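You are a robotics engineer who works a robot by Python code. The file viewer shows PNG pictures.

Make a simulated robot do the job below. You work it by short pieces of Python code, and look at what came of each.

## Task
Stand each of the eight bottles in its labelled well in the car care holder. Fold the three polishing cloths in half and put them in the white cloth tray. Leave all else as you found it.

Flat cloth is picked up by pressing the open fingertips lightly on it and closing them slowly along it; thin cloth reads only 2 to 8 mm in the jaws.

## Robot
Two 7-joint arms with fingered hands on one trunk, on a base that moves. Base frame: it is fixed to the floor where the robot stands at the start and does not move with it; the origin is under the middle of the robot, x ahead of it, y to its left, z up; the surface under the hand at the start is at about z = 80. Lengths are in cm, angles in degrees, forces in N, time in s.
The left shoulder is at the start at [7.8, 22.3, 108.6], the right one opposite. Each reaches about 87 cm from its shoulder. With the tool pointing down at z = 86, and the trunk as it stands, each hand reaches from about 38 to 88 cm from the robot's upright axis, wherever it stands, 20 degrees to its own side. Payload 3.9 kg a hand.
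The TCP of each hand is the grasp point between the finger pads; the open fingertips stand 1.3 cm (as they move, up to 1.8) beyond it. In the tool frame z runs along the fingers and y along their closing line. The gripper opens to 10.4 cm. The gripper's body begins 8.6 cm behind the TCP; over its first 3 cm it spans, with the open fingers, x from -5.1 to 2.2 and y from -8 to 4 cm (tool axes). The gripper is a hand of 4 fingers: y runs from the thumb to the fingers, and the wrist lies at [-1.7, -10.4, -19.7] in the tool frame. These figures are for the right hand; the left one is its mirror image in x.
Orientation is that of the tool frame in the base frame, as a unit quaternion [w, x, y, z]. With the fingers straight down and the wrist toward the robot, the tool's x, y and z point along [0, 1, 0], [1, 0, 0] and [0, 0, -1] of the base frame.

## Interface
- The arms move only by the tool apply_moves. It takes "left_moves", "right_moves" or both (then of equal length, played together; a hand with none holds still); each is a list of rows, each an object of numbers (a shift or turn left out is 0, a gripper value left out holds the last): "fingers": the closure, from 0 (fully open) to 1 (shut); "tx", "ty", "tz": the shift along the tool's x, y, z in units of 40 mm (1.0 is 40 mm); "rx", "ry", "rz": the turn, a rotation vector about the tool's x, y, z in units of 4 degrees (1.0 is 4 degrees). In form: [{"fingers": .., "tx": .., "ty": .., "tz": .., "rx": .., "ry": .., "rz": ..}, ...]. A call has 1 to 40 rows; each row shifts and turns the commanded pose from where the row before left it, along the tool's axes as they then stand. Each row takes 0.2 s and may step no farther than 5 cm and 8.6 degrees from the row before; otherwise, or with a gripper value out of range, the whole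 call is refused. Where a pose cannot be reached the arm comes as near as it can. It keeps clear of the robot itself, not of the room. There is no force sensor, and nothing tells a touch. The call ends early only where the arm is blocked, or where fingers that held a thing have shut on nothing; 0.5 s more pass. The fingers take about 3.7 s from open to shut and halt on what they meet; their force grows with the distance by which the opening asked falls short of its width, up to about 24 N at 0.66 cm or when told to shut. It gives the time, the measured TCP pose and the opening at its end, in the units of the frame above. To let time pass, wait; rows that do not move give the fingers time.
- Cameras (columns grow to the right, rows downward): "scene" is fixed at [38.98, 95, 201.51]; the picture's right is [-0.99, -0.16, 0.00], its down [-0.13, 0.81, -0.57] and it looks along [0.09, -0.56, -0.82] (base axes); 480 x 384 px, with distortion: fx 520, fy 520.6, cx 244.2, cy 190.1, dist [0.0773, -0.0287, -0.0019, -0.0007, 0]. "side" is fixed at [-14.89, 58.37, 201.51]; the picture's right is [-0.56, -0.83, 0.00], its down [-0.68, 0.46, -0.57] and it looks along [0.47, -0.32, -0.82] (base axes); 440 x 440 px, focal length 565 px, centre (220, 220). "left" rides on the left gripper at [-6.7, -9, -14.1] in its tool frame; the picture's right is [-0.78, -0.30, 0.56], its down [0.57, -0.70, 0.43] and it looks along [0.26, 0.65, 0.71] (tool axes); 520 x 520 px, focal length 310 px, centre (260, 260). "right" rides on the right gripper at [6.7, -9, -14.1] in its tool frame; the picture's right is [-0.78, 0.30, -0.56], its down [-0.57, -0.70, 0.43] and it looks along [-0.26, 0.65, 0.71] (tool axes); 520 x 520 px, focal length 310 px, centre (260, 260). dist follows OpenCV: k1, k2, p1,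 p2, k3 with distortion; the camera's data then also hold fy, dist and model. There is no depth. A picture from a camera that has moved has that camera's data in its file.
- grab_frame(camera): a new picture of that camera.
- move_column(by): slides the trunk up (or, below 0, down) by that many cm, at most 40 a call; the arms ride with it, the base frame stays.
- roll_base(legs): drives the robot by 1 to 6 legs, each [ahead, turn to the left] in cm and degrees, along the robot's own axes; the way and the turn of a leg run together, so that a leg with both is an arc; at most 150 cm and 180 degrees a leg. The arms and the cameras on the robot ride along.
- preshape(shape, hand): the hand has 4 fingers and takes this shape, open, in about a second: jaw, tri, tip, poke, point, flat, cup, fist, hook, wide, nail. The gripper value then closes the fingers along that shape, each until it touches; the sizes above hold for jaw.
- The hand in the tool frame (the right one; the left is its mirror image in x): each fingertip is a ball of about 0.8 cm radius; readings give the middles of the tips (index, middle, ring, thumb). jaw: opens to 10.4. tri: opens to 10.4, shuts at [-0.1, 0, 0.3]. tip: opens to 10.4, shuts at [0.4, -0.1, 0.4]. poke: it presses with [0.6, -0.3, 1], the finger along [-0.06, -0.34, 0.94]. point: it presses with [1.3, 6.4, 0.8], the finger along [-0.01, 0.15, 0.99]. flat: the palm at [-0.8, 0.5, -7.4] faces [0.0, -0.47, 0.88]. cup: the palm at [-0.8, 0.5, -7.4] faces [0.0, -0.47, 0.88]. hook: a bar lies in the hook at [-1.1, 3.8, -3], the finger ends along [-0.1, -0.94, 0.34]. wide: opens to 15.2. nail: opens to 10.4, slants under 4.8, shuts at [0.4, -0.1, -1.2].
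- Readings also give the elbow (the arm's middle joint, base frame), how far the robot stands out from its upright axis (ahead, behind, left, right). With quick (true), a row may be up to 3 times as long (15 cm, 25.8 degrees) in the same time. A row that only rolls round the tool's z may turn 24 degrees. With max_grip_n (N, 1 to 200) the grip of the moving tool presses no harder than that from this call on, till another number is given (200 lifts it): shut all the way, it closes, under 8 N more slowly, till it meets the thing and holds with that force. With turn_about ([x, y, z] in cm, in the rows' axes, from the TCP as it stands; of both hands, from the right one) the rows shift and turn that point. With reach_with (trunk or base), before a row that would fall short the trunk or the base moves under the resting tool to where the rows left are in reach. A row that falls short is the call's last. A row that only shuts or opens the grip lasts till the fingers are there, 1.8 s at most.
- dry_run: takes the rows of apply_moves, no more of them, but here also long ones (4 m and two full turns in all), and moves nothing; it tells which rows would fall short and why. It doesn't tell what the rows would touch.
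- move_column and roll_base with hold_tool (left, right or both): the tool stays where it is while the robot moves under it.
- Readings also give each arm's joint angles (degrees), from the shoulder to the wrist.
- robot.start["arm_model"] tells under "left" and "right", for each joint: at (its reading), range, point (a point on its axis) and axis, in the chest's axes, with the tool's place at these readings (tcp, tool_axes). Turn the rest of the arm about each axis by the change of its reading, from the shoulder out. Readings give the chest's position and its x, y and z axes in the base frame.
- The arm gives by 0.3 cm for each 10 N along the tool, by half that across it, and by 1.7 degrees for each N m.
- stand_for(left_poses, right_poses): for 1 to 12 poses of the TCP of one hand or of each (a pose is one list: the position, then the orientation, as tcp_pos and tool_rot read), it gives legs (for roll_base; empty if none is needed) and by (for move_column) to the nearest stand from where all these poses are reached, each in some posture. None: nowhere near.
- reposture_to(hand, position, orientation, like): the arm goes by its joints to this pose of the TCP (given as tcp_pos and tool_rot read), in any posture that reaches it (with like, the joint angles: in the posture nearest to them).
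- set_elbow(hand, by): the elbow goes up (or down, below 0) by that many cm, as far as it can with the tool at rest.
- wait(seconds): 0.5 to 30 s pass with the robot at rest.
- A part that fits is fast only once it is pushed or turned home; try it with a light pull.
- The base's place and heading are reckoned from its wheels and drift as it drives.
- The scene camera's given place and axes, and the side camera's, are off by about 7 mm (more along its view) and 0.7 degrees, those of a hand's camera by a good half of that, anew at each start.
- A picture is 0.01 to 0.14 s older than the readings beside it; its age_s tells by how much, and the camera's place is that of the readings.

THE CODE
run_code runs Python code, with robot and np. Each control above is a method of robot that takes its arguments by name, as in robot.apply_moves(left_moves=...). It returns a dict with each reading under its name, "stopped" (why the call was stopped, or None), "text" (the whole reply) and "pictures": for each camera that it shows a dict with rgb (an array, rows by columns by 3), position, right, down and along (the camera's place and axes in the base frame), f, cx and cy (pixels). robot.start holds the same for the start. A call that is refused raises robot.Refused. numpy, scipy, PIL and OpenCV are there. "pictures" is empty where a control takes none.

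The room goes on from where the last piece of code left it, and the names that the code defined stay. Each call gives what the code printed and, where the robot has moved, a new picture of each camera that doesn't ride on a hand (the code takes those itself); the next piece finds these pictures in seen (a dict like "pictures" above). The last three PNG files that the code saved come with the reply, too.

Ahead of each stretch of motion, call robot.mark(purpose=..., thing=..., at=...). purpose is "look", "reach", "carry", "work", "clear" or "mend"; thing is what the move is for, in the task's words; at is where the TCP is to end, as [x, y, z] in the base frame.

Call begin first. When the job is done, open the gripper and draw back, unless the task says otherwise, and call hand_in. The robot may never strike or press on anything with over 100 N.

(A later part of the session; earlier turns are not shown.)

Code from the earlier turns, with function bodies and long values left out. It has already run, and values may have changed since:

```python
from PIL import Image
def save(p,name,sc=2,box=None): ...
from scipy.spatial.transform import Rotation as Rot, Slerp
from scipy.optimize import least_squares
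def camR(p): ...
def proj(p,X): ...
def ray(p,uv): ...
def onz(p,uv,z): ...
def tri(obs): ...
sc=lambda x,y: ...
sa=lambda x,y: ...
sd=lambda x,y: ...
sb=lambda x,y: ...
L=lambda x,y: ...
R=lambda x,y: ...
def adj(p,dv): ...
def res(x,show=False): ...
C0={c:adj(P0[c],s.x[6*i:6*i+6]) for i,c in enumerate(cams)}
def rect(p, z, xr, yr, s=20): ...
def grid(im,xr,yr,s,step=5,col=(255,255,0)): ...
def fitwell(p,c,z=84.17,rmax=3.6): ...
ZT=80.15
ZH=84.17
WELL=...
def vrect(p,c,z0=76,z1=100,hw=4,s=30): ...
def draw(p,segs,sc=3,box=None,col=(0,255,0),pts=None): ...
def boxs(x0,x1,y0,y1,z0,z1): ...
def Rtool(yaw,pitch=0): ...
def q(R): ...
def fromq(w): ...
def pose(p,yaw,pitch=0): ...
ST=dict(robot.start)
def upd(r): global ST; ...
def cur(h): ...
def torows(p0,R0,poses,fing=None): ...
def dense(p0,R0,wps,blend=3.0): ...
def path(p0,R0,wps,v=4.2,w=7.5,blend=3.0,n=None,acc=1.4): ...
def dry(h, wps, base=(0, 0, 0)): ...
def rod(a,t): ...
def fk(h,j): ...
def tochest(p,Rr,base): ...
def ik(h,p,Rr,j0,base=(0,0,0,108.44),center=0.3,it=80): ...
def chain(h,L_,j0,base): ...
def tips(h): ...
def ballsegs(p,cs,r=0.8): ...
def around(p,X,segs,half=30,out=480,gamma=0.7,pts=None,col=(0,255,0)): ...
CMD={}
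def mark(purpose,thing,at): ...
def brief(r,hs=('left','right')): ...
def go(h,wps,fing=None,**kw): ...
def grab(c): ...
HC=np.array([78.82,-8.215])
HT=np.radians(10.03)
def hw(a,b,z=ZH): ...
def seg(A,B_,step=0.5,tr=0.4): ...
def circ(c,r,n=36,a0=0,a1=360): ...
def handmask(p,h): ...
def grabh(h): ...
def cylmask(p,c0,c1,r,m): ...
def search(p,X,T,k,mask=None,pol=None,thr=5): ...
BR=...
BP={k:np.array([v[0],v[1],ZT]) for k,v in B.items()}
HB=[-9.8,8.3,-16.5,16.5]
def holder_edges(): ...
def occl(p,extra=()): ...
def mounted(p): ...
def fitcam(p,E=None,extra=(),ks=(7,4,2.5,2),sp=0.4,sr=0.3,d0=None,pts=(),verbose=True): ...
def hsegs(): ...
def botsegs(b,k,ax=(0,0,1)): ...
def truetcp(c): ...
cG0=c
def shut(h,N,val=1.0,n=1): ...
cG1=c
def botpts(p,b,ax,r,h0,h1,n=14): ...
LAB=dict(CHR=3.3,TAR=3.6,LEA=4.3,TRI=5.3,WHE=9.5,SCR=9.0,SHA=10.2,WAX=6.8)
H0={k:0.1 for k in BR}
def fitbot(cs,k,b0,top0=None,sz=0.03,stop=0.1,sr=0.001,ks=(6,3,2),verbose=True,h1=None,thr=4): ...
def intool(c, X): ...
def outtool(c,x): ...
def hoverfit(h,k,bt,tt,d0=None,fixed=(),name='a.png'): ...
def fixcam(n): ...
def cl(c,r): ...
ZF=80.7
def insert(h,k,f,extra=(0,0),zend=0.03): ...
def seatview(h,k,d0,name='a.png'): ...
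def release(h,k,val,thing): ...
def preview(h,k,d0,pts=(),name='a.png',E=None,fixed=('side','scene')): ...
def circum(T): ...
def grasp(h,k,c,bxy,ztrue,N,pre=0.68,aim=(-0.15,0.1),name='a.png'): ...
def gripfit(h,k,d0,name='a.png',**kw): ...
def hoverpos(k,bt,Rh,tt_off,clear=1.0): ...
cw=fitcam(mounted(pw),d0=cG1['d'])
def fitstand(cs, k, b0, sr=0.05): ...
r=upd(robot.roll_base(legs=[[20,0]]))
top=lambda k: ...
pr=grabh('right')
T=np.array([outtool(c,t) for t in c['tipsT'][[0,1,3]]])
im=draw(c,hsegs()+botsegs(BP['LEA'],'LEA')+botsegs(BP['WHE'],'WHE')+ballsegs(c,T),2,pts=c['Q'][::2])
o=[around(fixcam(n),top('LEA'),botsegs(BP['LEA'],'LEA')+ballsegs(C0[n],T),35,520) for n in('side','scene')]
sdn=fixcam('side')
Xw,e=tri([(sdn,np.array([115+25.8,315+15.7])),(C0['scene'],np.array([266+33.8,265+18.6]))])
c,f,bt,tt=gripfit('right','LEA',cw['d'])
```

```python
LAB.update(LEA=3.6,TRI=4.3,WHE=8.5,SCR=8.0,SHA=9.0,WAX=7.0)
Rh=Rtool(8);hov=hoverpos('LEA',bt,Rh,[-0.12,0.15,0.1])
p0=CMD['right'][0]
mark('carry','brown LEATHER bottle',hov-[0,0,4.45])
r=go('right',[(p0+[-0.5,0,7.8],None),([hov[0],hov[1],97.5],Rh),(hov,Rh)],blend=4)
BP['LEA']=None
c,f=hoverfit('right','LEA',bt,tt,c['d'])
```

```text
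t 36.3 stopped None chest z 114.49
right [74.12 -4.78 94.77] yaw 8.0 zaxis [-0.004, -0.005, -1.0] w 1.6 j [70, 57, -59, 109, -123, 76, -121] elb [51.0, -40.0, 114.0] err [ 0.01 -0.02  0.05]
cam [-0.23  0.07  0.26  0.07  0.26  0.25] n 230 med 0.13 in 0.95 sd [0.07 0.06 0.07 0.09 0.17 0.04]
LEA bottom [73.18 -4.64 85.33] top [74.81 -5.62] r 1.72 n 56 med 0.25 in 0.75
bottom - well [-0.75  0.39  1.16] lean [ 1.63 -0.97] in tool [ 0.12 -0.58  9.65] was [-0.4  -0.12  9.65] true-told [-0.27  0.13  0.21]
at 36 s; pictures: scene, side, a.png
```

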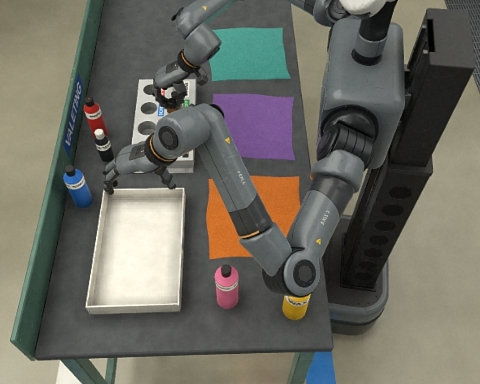

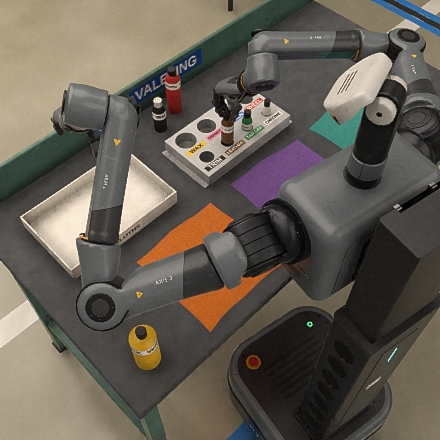

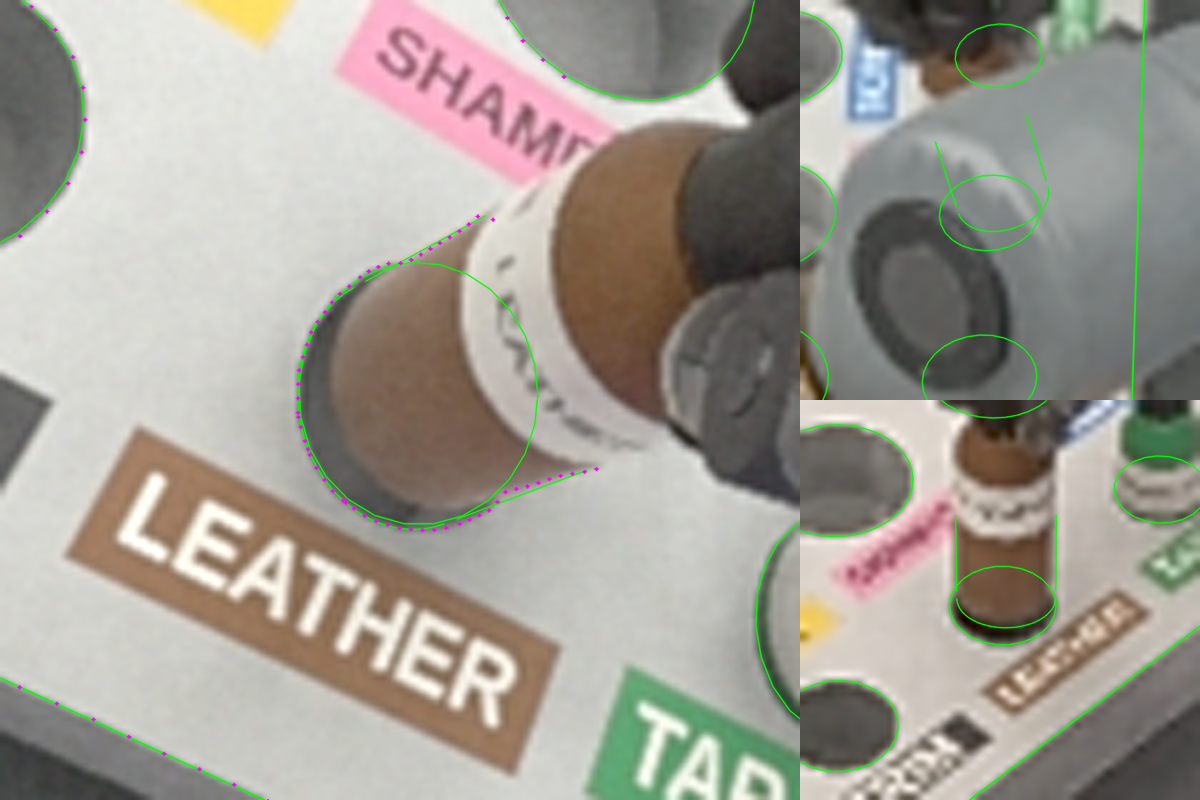

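```python
def hoverfit(h,k,bt,tt,d0=None,name='a.png',ks=(2.5,1.5,1.5),fixed=()):
    pr=grabh(h);pm=mounted(pr);pm['d']=np.zeros(6) if d0 is None else d0
    c0=adj(pm,pm['d']);ex=[(outtool(c0,bt),outtool(c0,tt),BR[k][0]+0.5)]
    c=fitcam(pm,extra=ex,d0=d0)
    c=fitcam(pm,extra=[(outtool(c,bt),outtool(c,tt),BR[k][0]+0.2)],d0=c['d'],ks=(2,1.5))
    f=fitbot([c]+[fixcam(n) for n in fixed],k,outtool(c,bt),outtool(c,tt),stop=0.05,ks=ks)
    print('bottom - well',f['b']-[*WELL[k][:2],ZH],'lean',f['top'][:2]-f['b'][:2],'in tool',intool(c,f['b']),'was',bt,'true-told',truetcp(c)-c['tcp'][0])
    ims=[around(c,f['b'],hsegs()+f['segs'][0]+[cl(f['top'],BR[k][2])],70,800,pts=np.vstack([f['Q'][0],c['Q']]))]
    o=[]
    for n in('scene','side'):
        cc=fixcam(n);X=botpts(cc,f['b'],f['top']-f['b'],f['r'],H0[k],LAB[k])[0];m=len(X)//4
        o.append(around(cc,f['b'],hsegs()+[X[:m],X[m:2*m],X[2*m:]],25,400))
    Image.fromarray(np.hstack(ims+[np.vstack(o)])).save(name)
    return c,f
tt=np.array([-0.1,0.0,-0.62])
c,f=hoverfit('right','LEA',bt,tt,c['d'])
```

```text
cam [-0.22  0.06  0.27  0.08  0.28  0.26] n 227 med 0.12 in 0.95 sd [0.06 0.05 0.06 0.09 0.15 0.04]
cam [-0.2   0.05  0.29  0.1   0.33  0.26] n 239 med 0.13 in 0.95 sd [0.06 0.04 0.05 0.08 0.14 0.04]
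LEA bottom [73.76 -4.95 85.34] top [73.88 -5.12] r 1.72 n 49 med 0.13 in 0.92
bottom - well [-0.17  0.08  1.17] lean [ 0.11 -0.17] in tool [-0.26 -0.04  9.65] was [-0.4  -0.12  9.65] true-told [-0.26  0.13  0.22]
at 36 s; pictures: a.png
```

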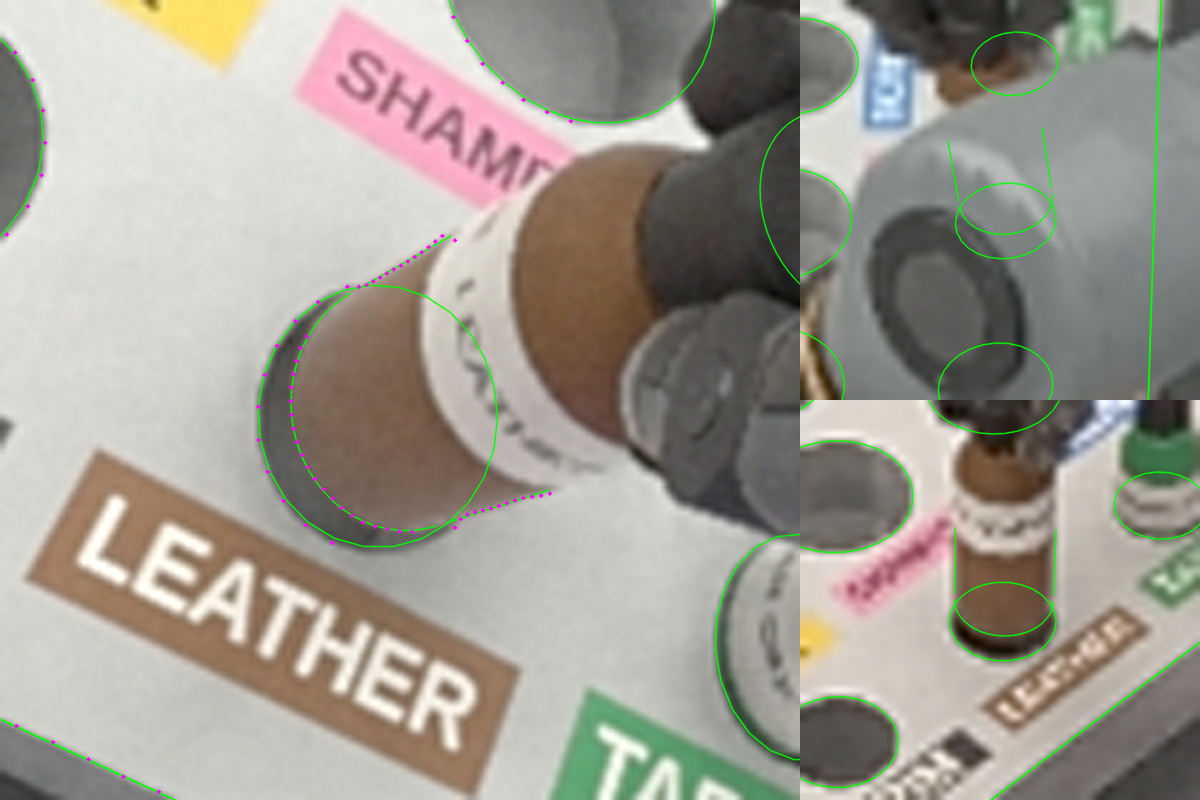

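```python
insert('right','LEA',f,extra=(-0.03,0.02),zend=0.08)
c=seatview('right','LEA',c['d'])
```

```text
t 38.9 stopped None chest z 114.49
right [74.25 -4.84 90.21] yaw 8.0 zaxis [-0.005, -0.006, -1.0] w 1.6 j [66, 55, -62, 108, -128, 72, -120] elb [51.0, -40.0, 112.0] err [ 0.03 -0.06  0.05]
cam [-0.23  0.12  0.28  0.06  0.28  0.25] n 215 med 0.14 in 0.93 sd [0.04 0.03 0.05 0.06 0.12 0.04]
at 39 s; pictures: scene, side, a.png
```

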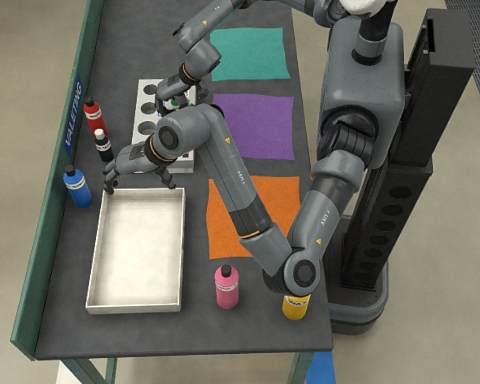

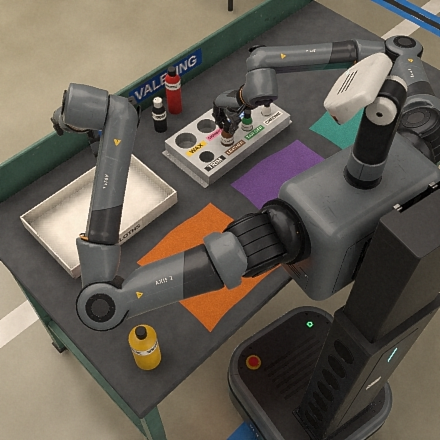

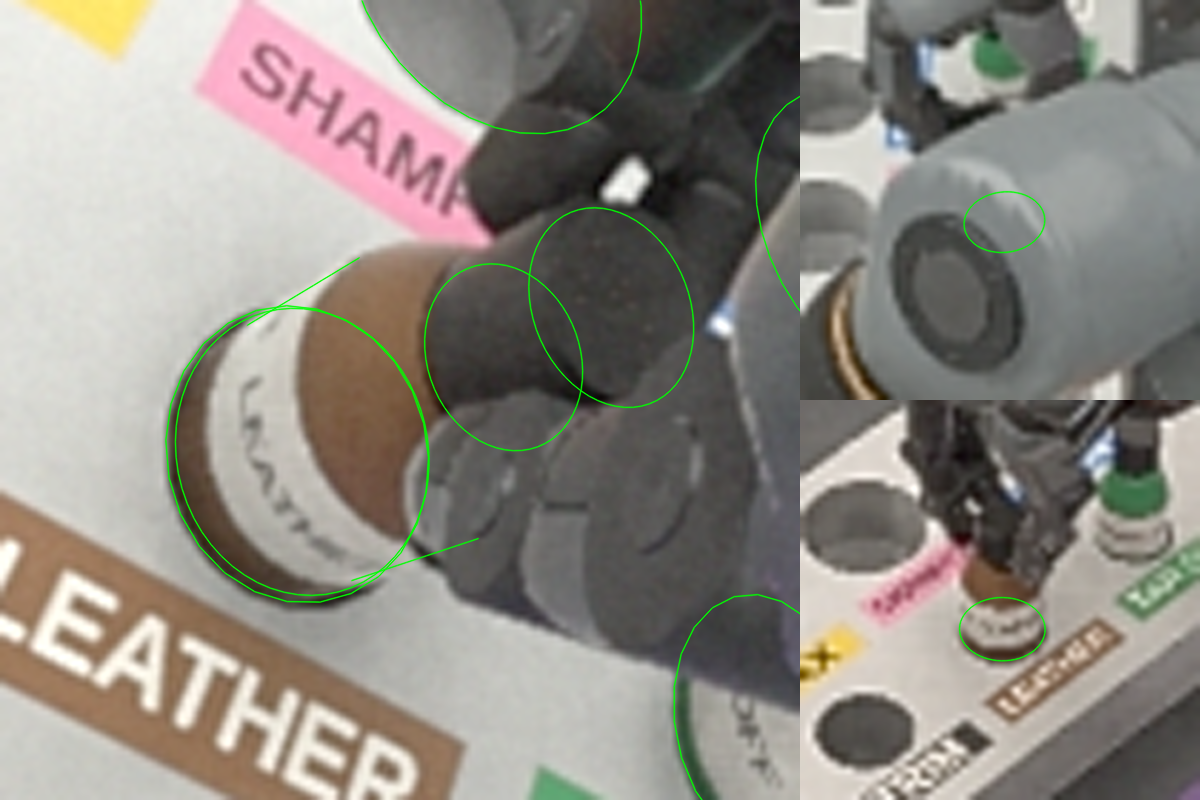

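```python
release('right','LEA',0.56,'brown LEATHER bottle')
BP['WHE']=np.array([96.75,-1.52,ZT])
p0=CMD['right'][0];tgt=np.array([96.75+0.03,-1.52-0.08,98.6])
mark('reach','red WHEEL bottle',[tgt[0],tgt[1],95.1])
r=go('right',[(p0+[0,0,5],None),([88,-3,100.3],Rtool(4)),(tgt+[-0.5,0,1.9],Rtool(3)),(tgt,Rtool(3))],blend=3)
def preview(h,k,d0,pts=(),name='a.png',E=None,fixed=('side','scene'),sp=0.25,sr=0.15):
    pr=grabh(h);c=fitcam(mounted(pr),d0=d0,pts=pts,E=E,sp=sp,sr=sr)
    b,_=fitstand([c],k,BP[k],0.01)
    print('true tcp',truetcp(c),'true-told',truetcp(c)-c['tcp'][0],'bottle - true tcp',b-truetcp(c),'bottle - earlier',b-BP[k])
    T=np.array([outtool(c,t) for t in c['tipsT'][[0,1,3]]])
    X=botpts(c,b,[0,0,1],BR[k][0],H0[k],LAB[k])[0];m=len(X)//4
    im=draw(c,hsegs()+[X[:m],X[m:2*m]]+botsegs(b,k)+ballsegs(c,T),2,pts=c['Q'][::2])
    o=[]
    for n in fixed:
        cc=fixcam(n);o.append(around(cc,BP[k]+[0,0,BR[k][1]*0.8],botsegs(b,k)+ballsegs(cc,T),40,520))
    Image.fromarray(np.hstack([im,np.vstack(o)])).save(name);return c,b
dR=np.array([-0.15,0.18,0.15,-0.05,0.05,0.2])
c,b=preview('right','WHE',dR)
```

```text
w 4.52
t 42.7 stopped None chest z 114.38
right [96.84 -1.56 98.55] yaw 3.2 zaxis [-0.01, 0.001, -1.0] w 4.52 j [87, 23, -57, 35, -119, 64, -153] elb [58.0, -22.0, 116.0] err [ 0.06  0.04 -0.05]
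cam [-0.14  0.18  0.15 -0.05  0.05  0.23] n 23 med 0.03 in 1.00 sd [0.09 0.25 0.25 0.15 0.14 0.09]
WHE stands at [96.75 -1.67] r 2.18 n 54 med 0.07 in 0.96
true tcp [96.71 -1.35 98.7 ] true-told [-0.13  0.21  0.15] bottle - true tcp [  0.04  -0.31 -18.55] bottle - earlier [ 0.   -0.15  0.  ]
at 43 s; pictures: scene, side, a.png
```

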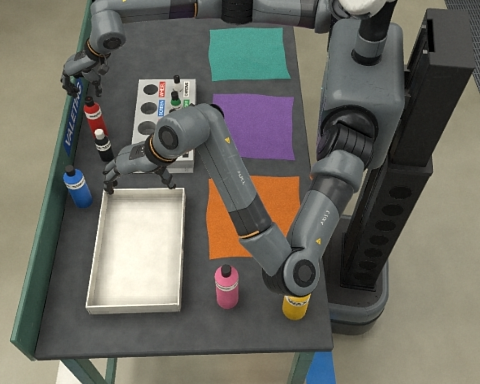

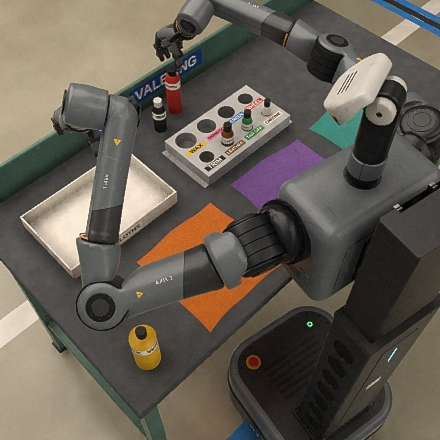

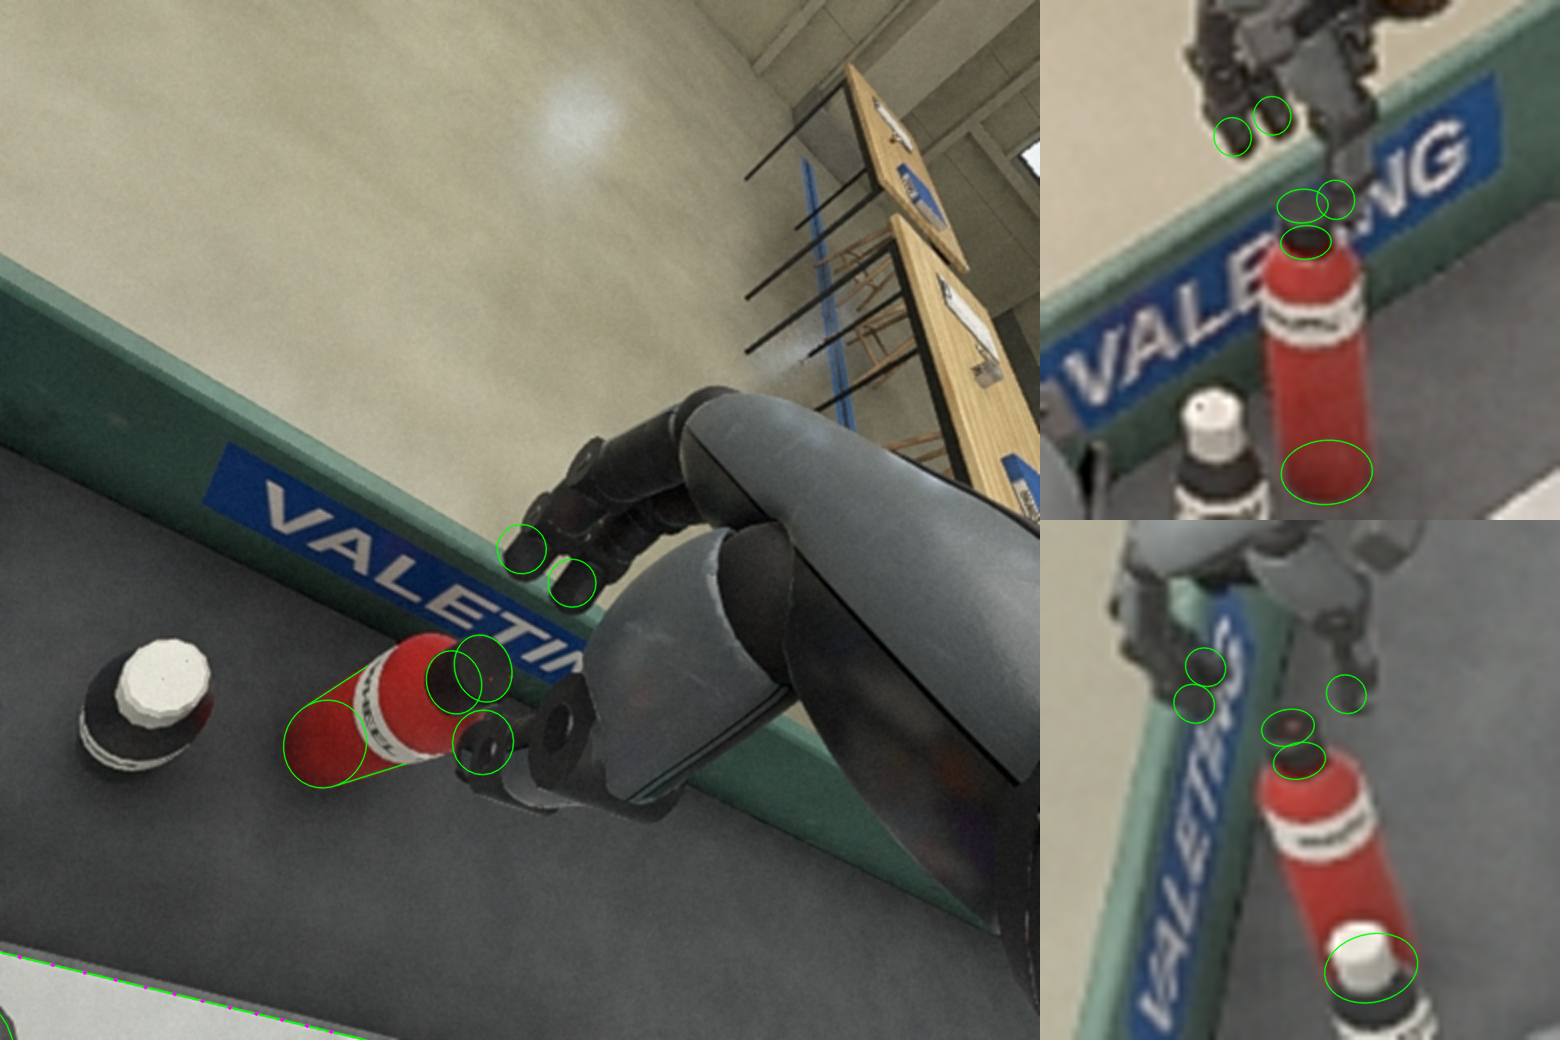

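```python
BP['WHE']=b;BR['WHE']=(2.16,15.67,1.1)
grasp('right','WHE',c,b,95.2,14,pre=0.66,aim=(-0.2,0.0))
c,f,bt,tt=gripfit('right','WHE',c['d'])
```

```text
t 43.9 stopped None chest z 114.38
right [96.79 -1.71 95.04] yaw 3.2 zaxis [-0.006, -0.0, -1.0] w 3.47 j [84, 23, -59, 36, -120, 61, -152] elb [58.0, -23.0, 115.0] err [-0.02  0.   -0.06]
t 45.6 stopped None chest z 114.39
right [96.79 -1.72 95.09] yaw 3.2 zaxis [-0.004, 0.001, -1.0] w 1.48 j [84, 23, -59, 36, -120, 61, -152] elb [58.0, -23.0, 115.0] err [-0.02 -0.01 -0.01]
[[0.81, 1.51, 0.41], [-1.04, 1.21, 0.4], [-3.03, -0.67, -5.88], [-0.03, -1.88, 0.3]]
cap from tips (array([ 0.12, -0.12]), np.float64(1.7674911083049034))
cam [-0.14  0.18  0.15 -0.05  0.05  0.24] n 17 med 0.04 in 1.00 sd [0.04 0.1  0.1  0.1  0.09 0.09]
WHE bottom [96.12 -1.65 80.15] top [96.65 -1.62] r 2.16 n 56 med 0.11 in 0.96
bt [-0.12 -0.48 15.09] tt [-0.11 -0.02 -0.59]
at 46 s; pictures: scene, side, a.png
```

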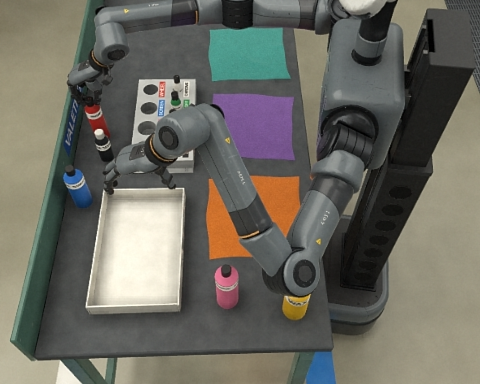

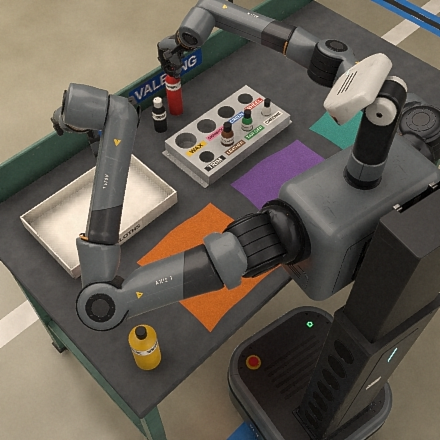

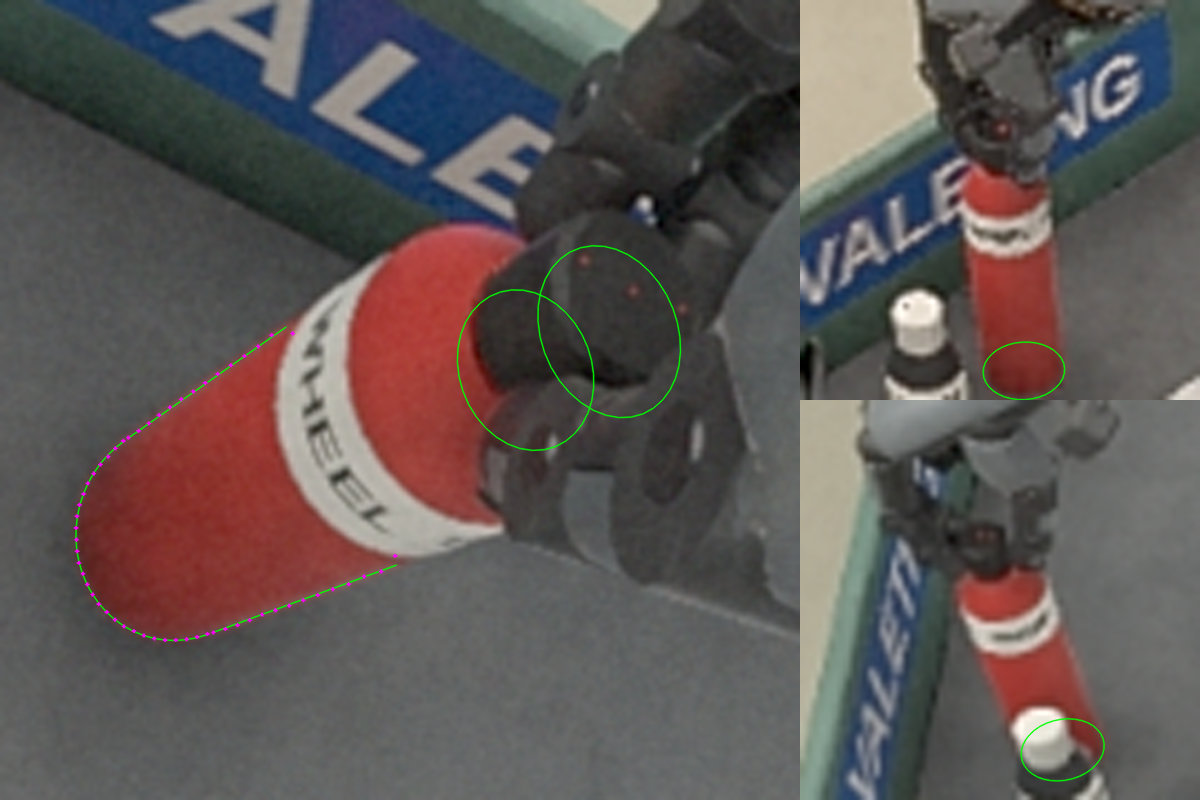

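```python
def upright(Rh,bt,tt,frac=1.0):
    a=Rh.apply(tt-bt);a/=np.linalg.norm(a);v=np.cross(a,[0,0,1]);return Rot.from_rotvec(v*frac)*Rh
Rh=upright(Rtool(0),bt,tt,0.7);hov=hoverpos('WHE',bt,Rh,[-0.13,0.15,0.15],1.2)
p0=CMD['right'][0]
mark('carry','red WHEEL bottle',hov-[0,0,4.65])
r=go('right',[(p0+[-0.7,-0.3,7.3],None),([hov[0],hov[1],102.6],Rh),(hov,Rh)],blend=3.5,v=3.6,acc=1.0)
BP['WHE']=None
c,f=hoverfit('right','WHE',bt,tt,c['d'],ks=(3,2,1.5))
```

```text
t 48.5 stopped None chest z 114.36
right [ 85.43 -19.36 100.28] yaw 0.2 zaxis [0.018, -0.001, -1.0] w 1.44 j [69, 66, -53, 88, -113, 69, -142] elb [49.0, -43.0, 116.0] err [ 0.04 -0.   -0.03]
cam [-0.14  0.14  0.03  0.06  0.05  0.4 ] n 95 med 0.14 in 0.89 sd [0.13 0.15 0.06 0.25 0.23 0.14]
cam [-0.14  0.05  0.02  0.19  0.04  0.47] n 108 med 0.14 in 0.93 sd [0.13 0.16 0.06 0.26 0.23 0.12]
WHE bottom [ 84.97 -19.47  85.17] top [ 85.3  -19.31] r 2.16 n 50 med 0.14 in 0.92
bottom - well [-0.12 -0.15  1.  ] lean [0.34 0.16] in tool [-0.32 -0.63 15.09] was [-0.12 -0.48 15.09] true-told [-0.1   0.18 -0.01]
at 49 s; pictures: scene, side, a.png
```

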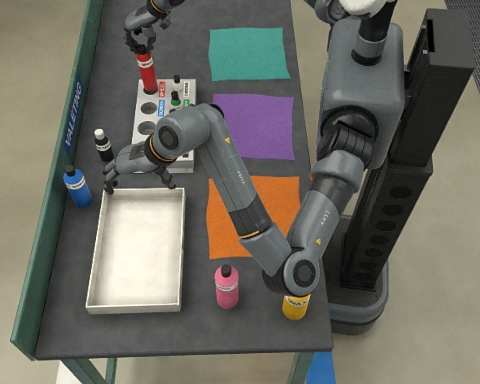

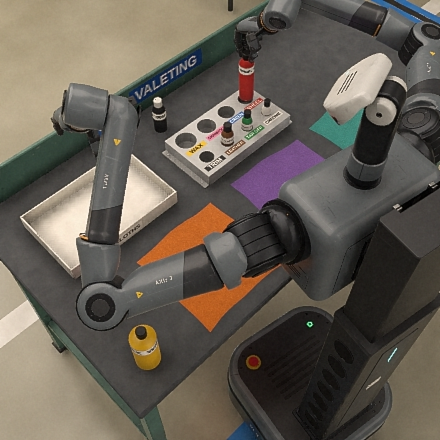

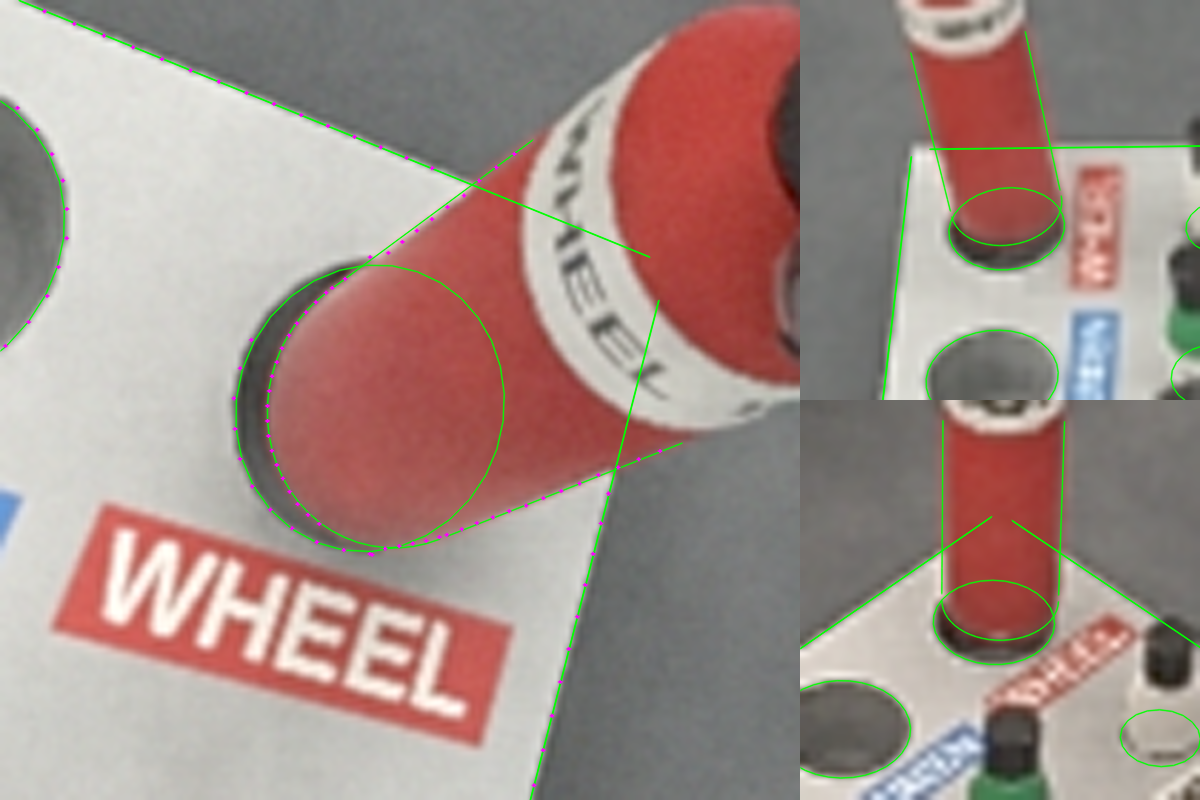

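```python
insert('right','WHE',f,extra=(0.03,0.01),zend=0.03)
c=seatview('right','WHE',c['d'])
```

```text
t 51.0 stopped None chest z 114.36
right [ 85.53 -19.31  95.79] yaw 0.2 zaxis [0.018, -0.001, -1.0] w 1.4 j [66, 65, -55, 88, -116, 65, -140] elb [48.0, -43.0, 114.0] err [ 0.05 -0.09 -0.08]
cam [-0.14  0.08  0.07  0.24  0.08  0.49] n 95 med 0.17 in 0.83 sd [0.11 0.12 0.05 0.22 0.22 0.13]
at 51 s; pictures: scene, side, a.png
```

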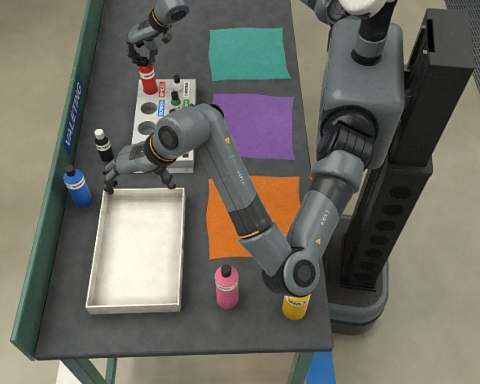

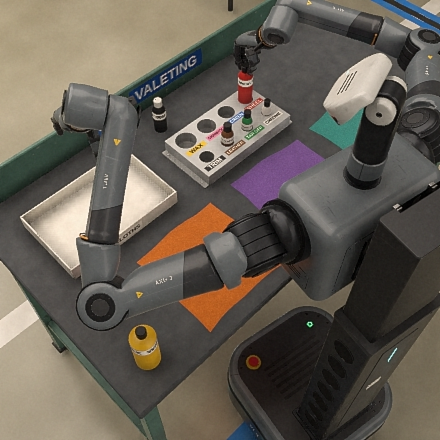

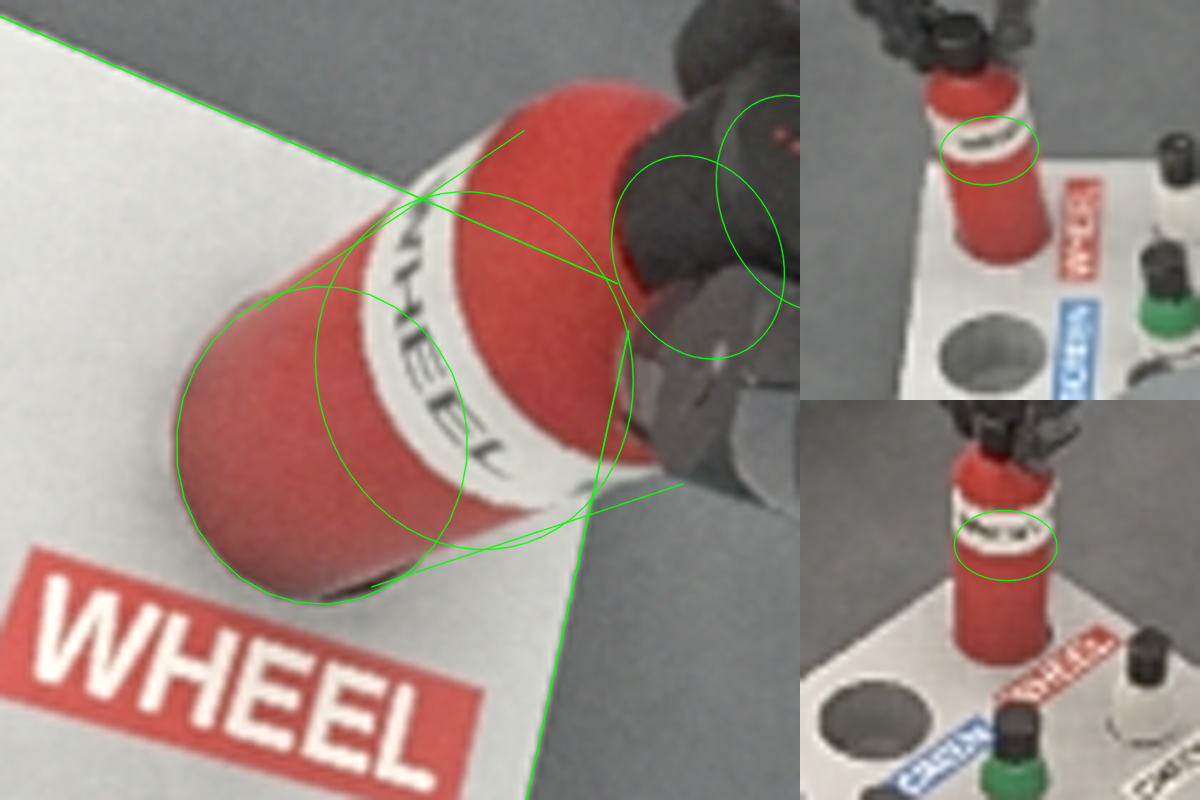

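```python
release('right','WHE',0.54,'red WHEEL bottle')
p0=CMD['right'][0];tgt=np.array([92.51+0.13,6.02-0.0,94.3])
mark('reach','black TRIM bottle',[tgt[0],tgt[1],90.7])
r=go('right',[(p0+[0,0,4.5],Rtool(0)),([91.5,2.5,99],Rtool(8)),(tgt,Rtool(10))],blend=4)
c,b=preview('right','TRI',dR)
```

```text
w 4.68
t 55.4 stopped None chest z 114.27
right [92.62  6.03 94.31] yaw 10.0 zaxis [0.0, 0.0, -1.0] w 4.72 j [84, 19, -60, 44, -122, 62, -148] elb [58.0, -21.0, 114.0] err [-0.02  0.01  0.01]
cam [-0.31  0.31  0.83 -0.04  0.06  0.27] n 54 med 0.09 in 0.89 sd [0.07 0.07 0.16 0.15 0.15 0.08]
TRI stands at [92.64  5.98] r 1.93 n 51 med 0.13 in 0.92
true tcp [92.32  6.38 95.13] true-told [-0.3   0.35  0.82] bottle - true tcp [  0.32  -0.4  -14.98] bottle - earlier [ 0.13 -0.04  0.  ]
at 55 s; pictures: scene, side, a.png
```

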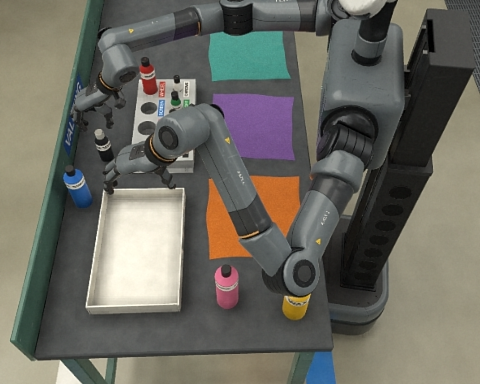

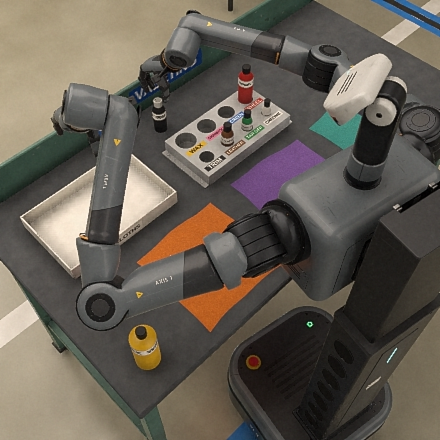

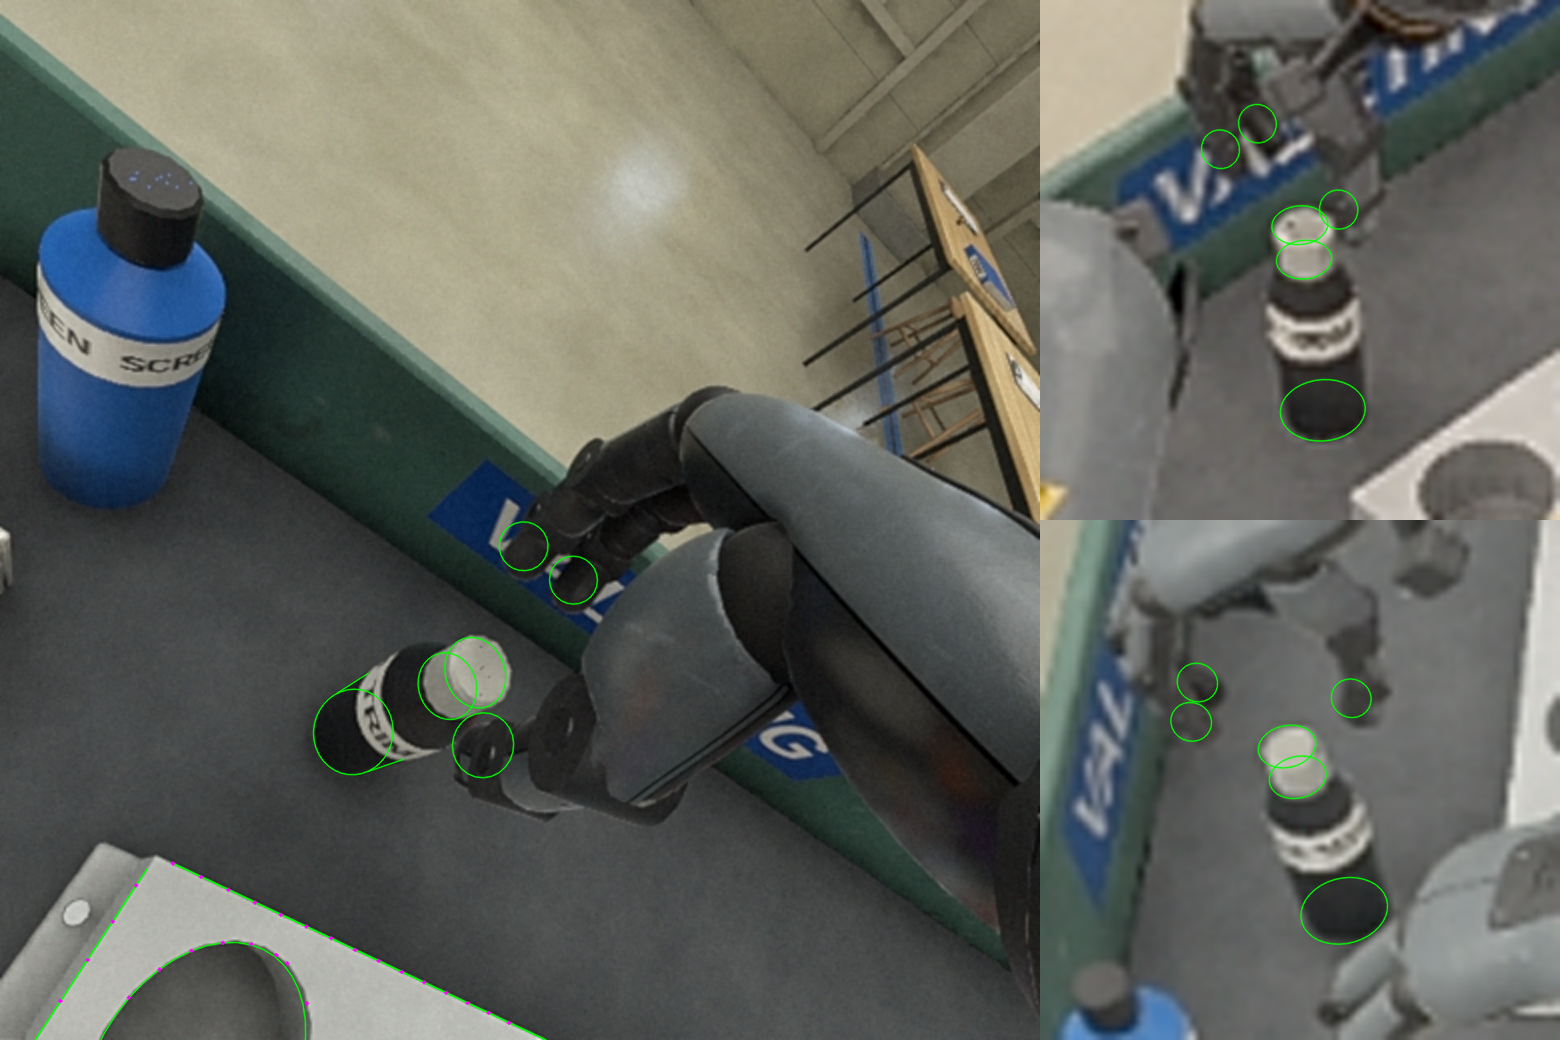

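```python
def setholder(g):
    global HB,HC,HT,WELL
    HC=np.array(g[:2]);HT=np.radians(g[2]);HB=list(g[3:7])
    for i,k in enumerate(WELL):
        a=g[7] if i<4 else -g[7];b_=(1.5-i%4)*g[8];X=hw(a,b_);WELL[k]=(X[0],X[1],g[9+i])
NP={k:int(v[2]*14) for k,v in WELL.items()}
def holder_edges():
    E=[]
    for k,(x,y,r) in WELL.items():
        X,T=circ([x,y,ZH],r,NP[k]);E.append((k,X,T,1))
    cs=[hw(HB[0],HB[2]),hw(HB[1],HB[2]),hw(HB[1],HB[3]),hw(HB[0],HB[3])]
    for i in range(4):
        A_,B_=cs[i],cs[(i+1)%4];n=35 if i%2==0 else 64;t=np.linspace(0.02,0.98,n)
        E.append(('e%d'%i,A_+np.outer(t,B_-A_),np.tile((B_-A_)/np.linalg.norm(B_-A_),(n,1)),-1))
    return E
g0=np.r_[HC,np.degrees(HT),HB,4.245,8.0,[v[2] for v in WELL.values()]];setholder(g0)
saveBP=dict(BP)
E=holder_edges();X=np.vstack([e[1] for e in E]);T=np.vstack([e[2] for e in E]);pol=np.concatenate([[e[3]]*len(e[1]) for e in E])
views=[]
for cc,bp in((cw,('TAR','CHR')),(c,('TAR','CHR','LEA','WHE')),(cG0,()),(cG1,()),(C0['scene'],()),(C0['side'],())):
    BP={k:np.array([*WELL[k][:2],ZF]) for k in bp}
    ok,Q,nr=search(cc,X,T,2,occl(cc),-pol,thr=8);views.append((cc,ok,Q,nr))
BP=saveBP
def fj(x):
    setholder(x[:17]);X=np.vstack([e[1] for e in holder_edges()]);o=[]
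    for i,(cc,ok,Q,nr) in enumerate(views):
        d=x[17+6*i:23+6*i];o.append(((proj(adj(cc,d),X[ok])-Q[ok])*nr[ok]).sum(1)/0.3)
        if 'd' in cc: o.append((cc['d']+d-dR)/np.array([.15,.15,.06,.12,.12,.15])*2)
        else: o.append(d/0.01)
    return np.concatenate(o+[(x[:17]-g0)/0.2])
sj=least_squares(fj,np.r_[g0,np.zeros(36)],loss='soft_l1');print(sj.x[:17].round(3));print((sj.x[:17]-g0).round(3));print(sj.x[17:].reshape(-1,6));setholder(sj.x[:17])
SP=np.array([0.25,0.25,0.06])
c,b=preview('right','TRI',dR,sp=SP)
```

```text
[ 78.82  -8.22   9.99  -9.79   8.28 -16.55  16.5    4.25   7.99   3.04   2.79   2.53   2.24   2.07   1.9    1.61   1.42]
[-0.   -0.01 -0.04  0.01 -0.02 -0.05 -0.    0.   -0.01  0.02  0.02  0.02 -0.02  0.    0.03 -0.05 -0.04]
[[ 0.13  0.03  0.07 -0.04  0.27 -0.01]
 [ 0.04 -0.07 -0.62 -0.01 -0.   -0.02]
 [ 0.11  0.03  0.1   0.05  0.2  -0.09]
 [ 0.02 -0.05  0.06  0.14  0.09  0.  ]
 [-0.   -0.   -0.   -0.    0.   -0.  ]
 [ 0.    0.    0.    0.   -0.    0.  ]]
cam [-0.27  0.24  0.17 -0.04  0.06  0.26] n 55 med 0.16 in 0.93 sd [0.07 0.06 0.07 0.14 0.15 0.08]
TRI stands at [92.44  6.02] r 1.90 n 51 med 0.09 in 0.94
true tcp [92.36  6.3  94.48] true-told [-0.26  0.27  0.17] bottle - true tcp [  0.08  -0.29 -14.33] bottle - earlier [-0.07 -0.    0.  ]
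at 55 s; pictures: a.png
```

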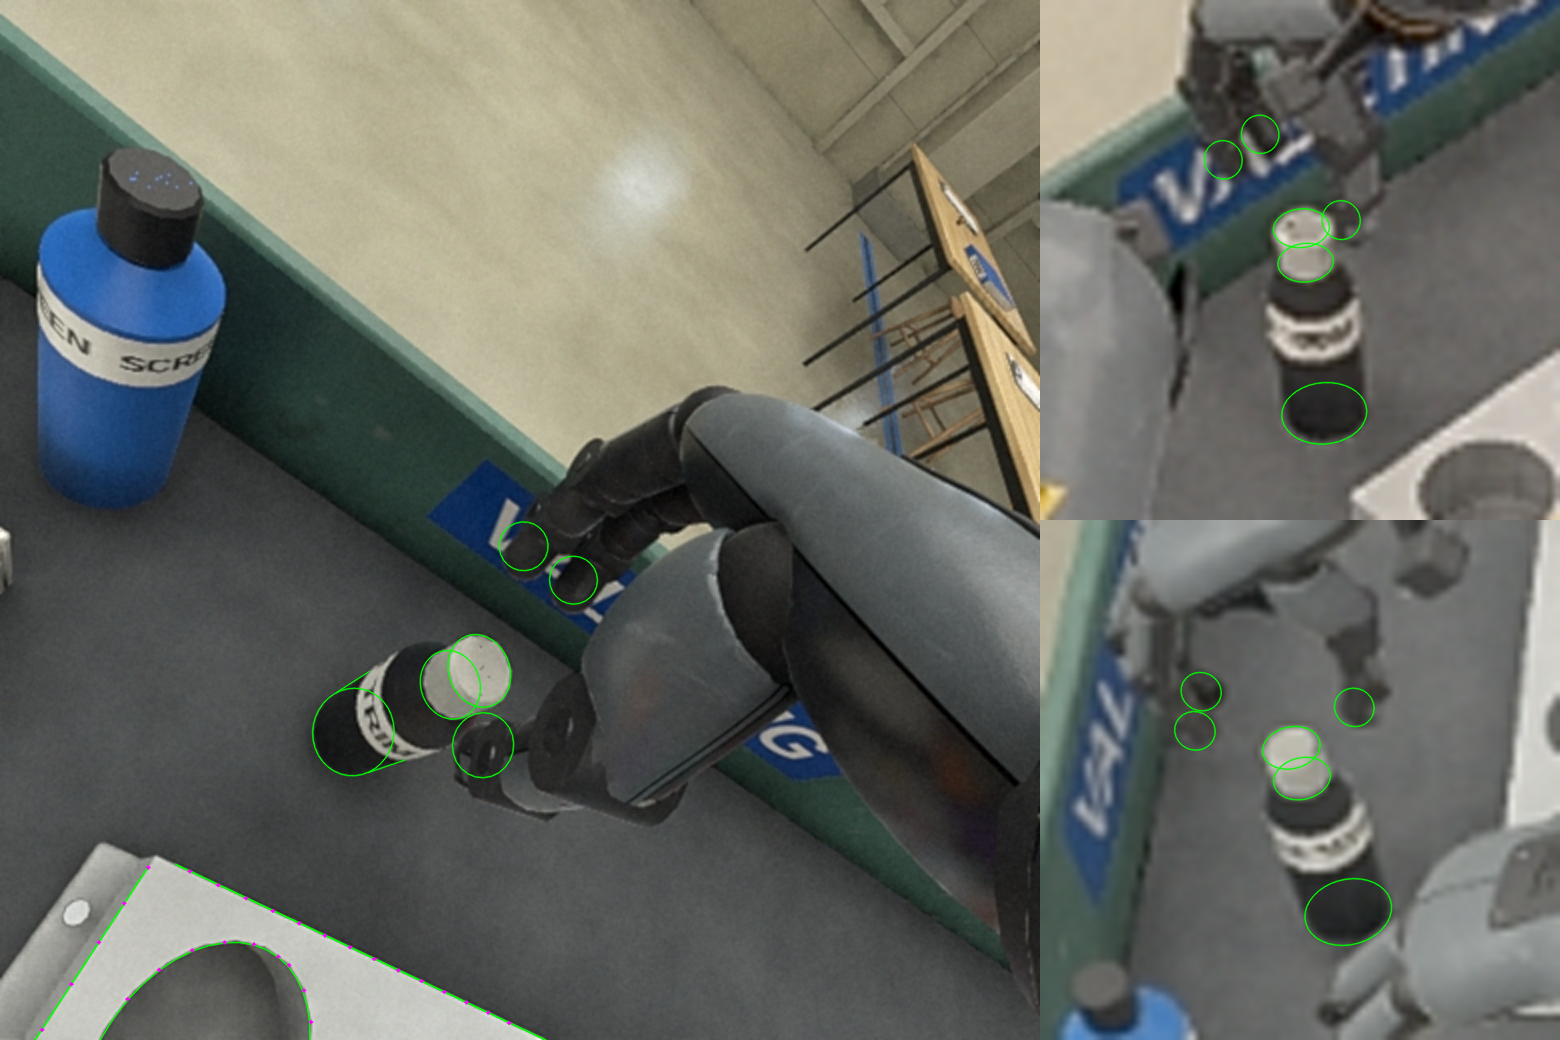

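```python
BP['SCR'],rr=fitstand([c],'SCR',BP['SCR'],0.1)
def grasp(h,k,c,bxy,ztrue,N,pre=0.68,aim=(-0.2,0.0),Rg=None):
    p0,R0=CMD[h];sx=1 if h=='right' else -1;Rg=Rg or R0
    want=np.r_[bxy[:2],ztrue]-Rg.apply([aim[0]*sx,aim[1],0])
    tg=want-(truetcp(c)-p0)
    mid=np.r_[tg[:2],p0[2]*0.55+tg[2]*0.45]
    r=go(h,[(mid,Rg),(tg,Rg)],fing=pre,n=4)
    r=shut(h,N);print('cap from tips',circum(np.array(ST[h+'_fingertips'])[[0,1,3]]))
BP['TRI']=b
grasp('right','TRI',c,b,90.8,10,pre=0.64,Rg=Rtool(10,1.8))
c,f,bt,tt=gripfit('right','TRI',c['d'])
```

```text
SCR stands at [94.31 22.25] r 2.43 n 56 med 0.10 in 1.00
t 56.5 stopped None chest z 114.27
right [92.72  5.93 90.61] yaw 10.0 zaxis [0.028, 0.002, -1.0] w 3.51 j [81, 19, -62, 45, -124, 58, -145] elb [57.0, -21.0, 112.0] err [ 0.03 -0.   -0.01]
t 58.0 stopped None chest z 114.27
right [92.67  5.95 90.62] yaw 10.0 zaxis [0.029, 0.004, -1.0] w 1.68 j [80, 20, -62, 45, -124, 58, -145] elb [57.0, -22.0, 112.0] err [-0.02  0.02 -0.  ]
[[0.87, 1.68, 0.45], [-1.06, 1.42, 0.4], [-3.0, -0.79, -5.94], [0.0, -1.66, 0.32]]
cap from tips (array([0.1, 0.1]), np.float64(1.7599549983649618))
cam [-0.27  0.27  0.31 -0.03  0.05  0.24] n 46 med 0.10 in 0.93 sd [0.04 0.04 0.11 0.1  0.09 0.07]
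TRI bottom [92.46  5.89 80.14] top [92.5   6.06] r 1.93 n 53 med 0.13 in 0.96
bt [-0.35 -0.33 10.77] tt [-0.21  0.06 -0.47]
at 58 s; pictures: scene, side, a.png
```

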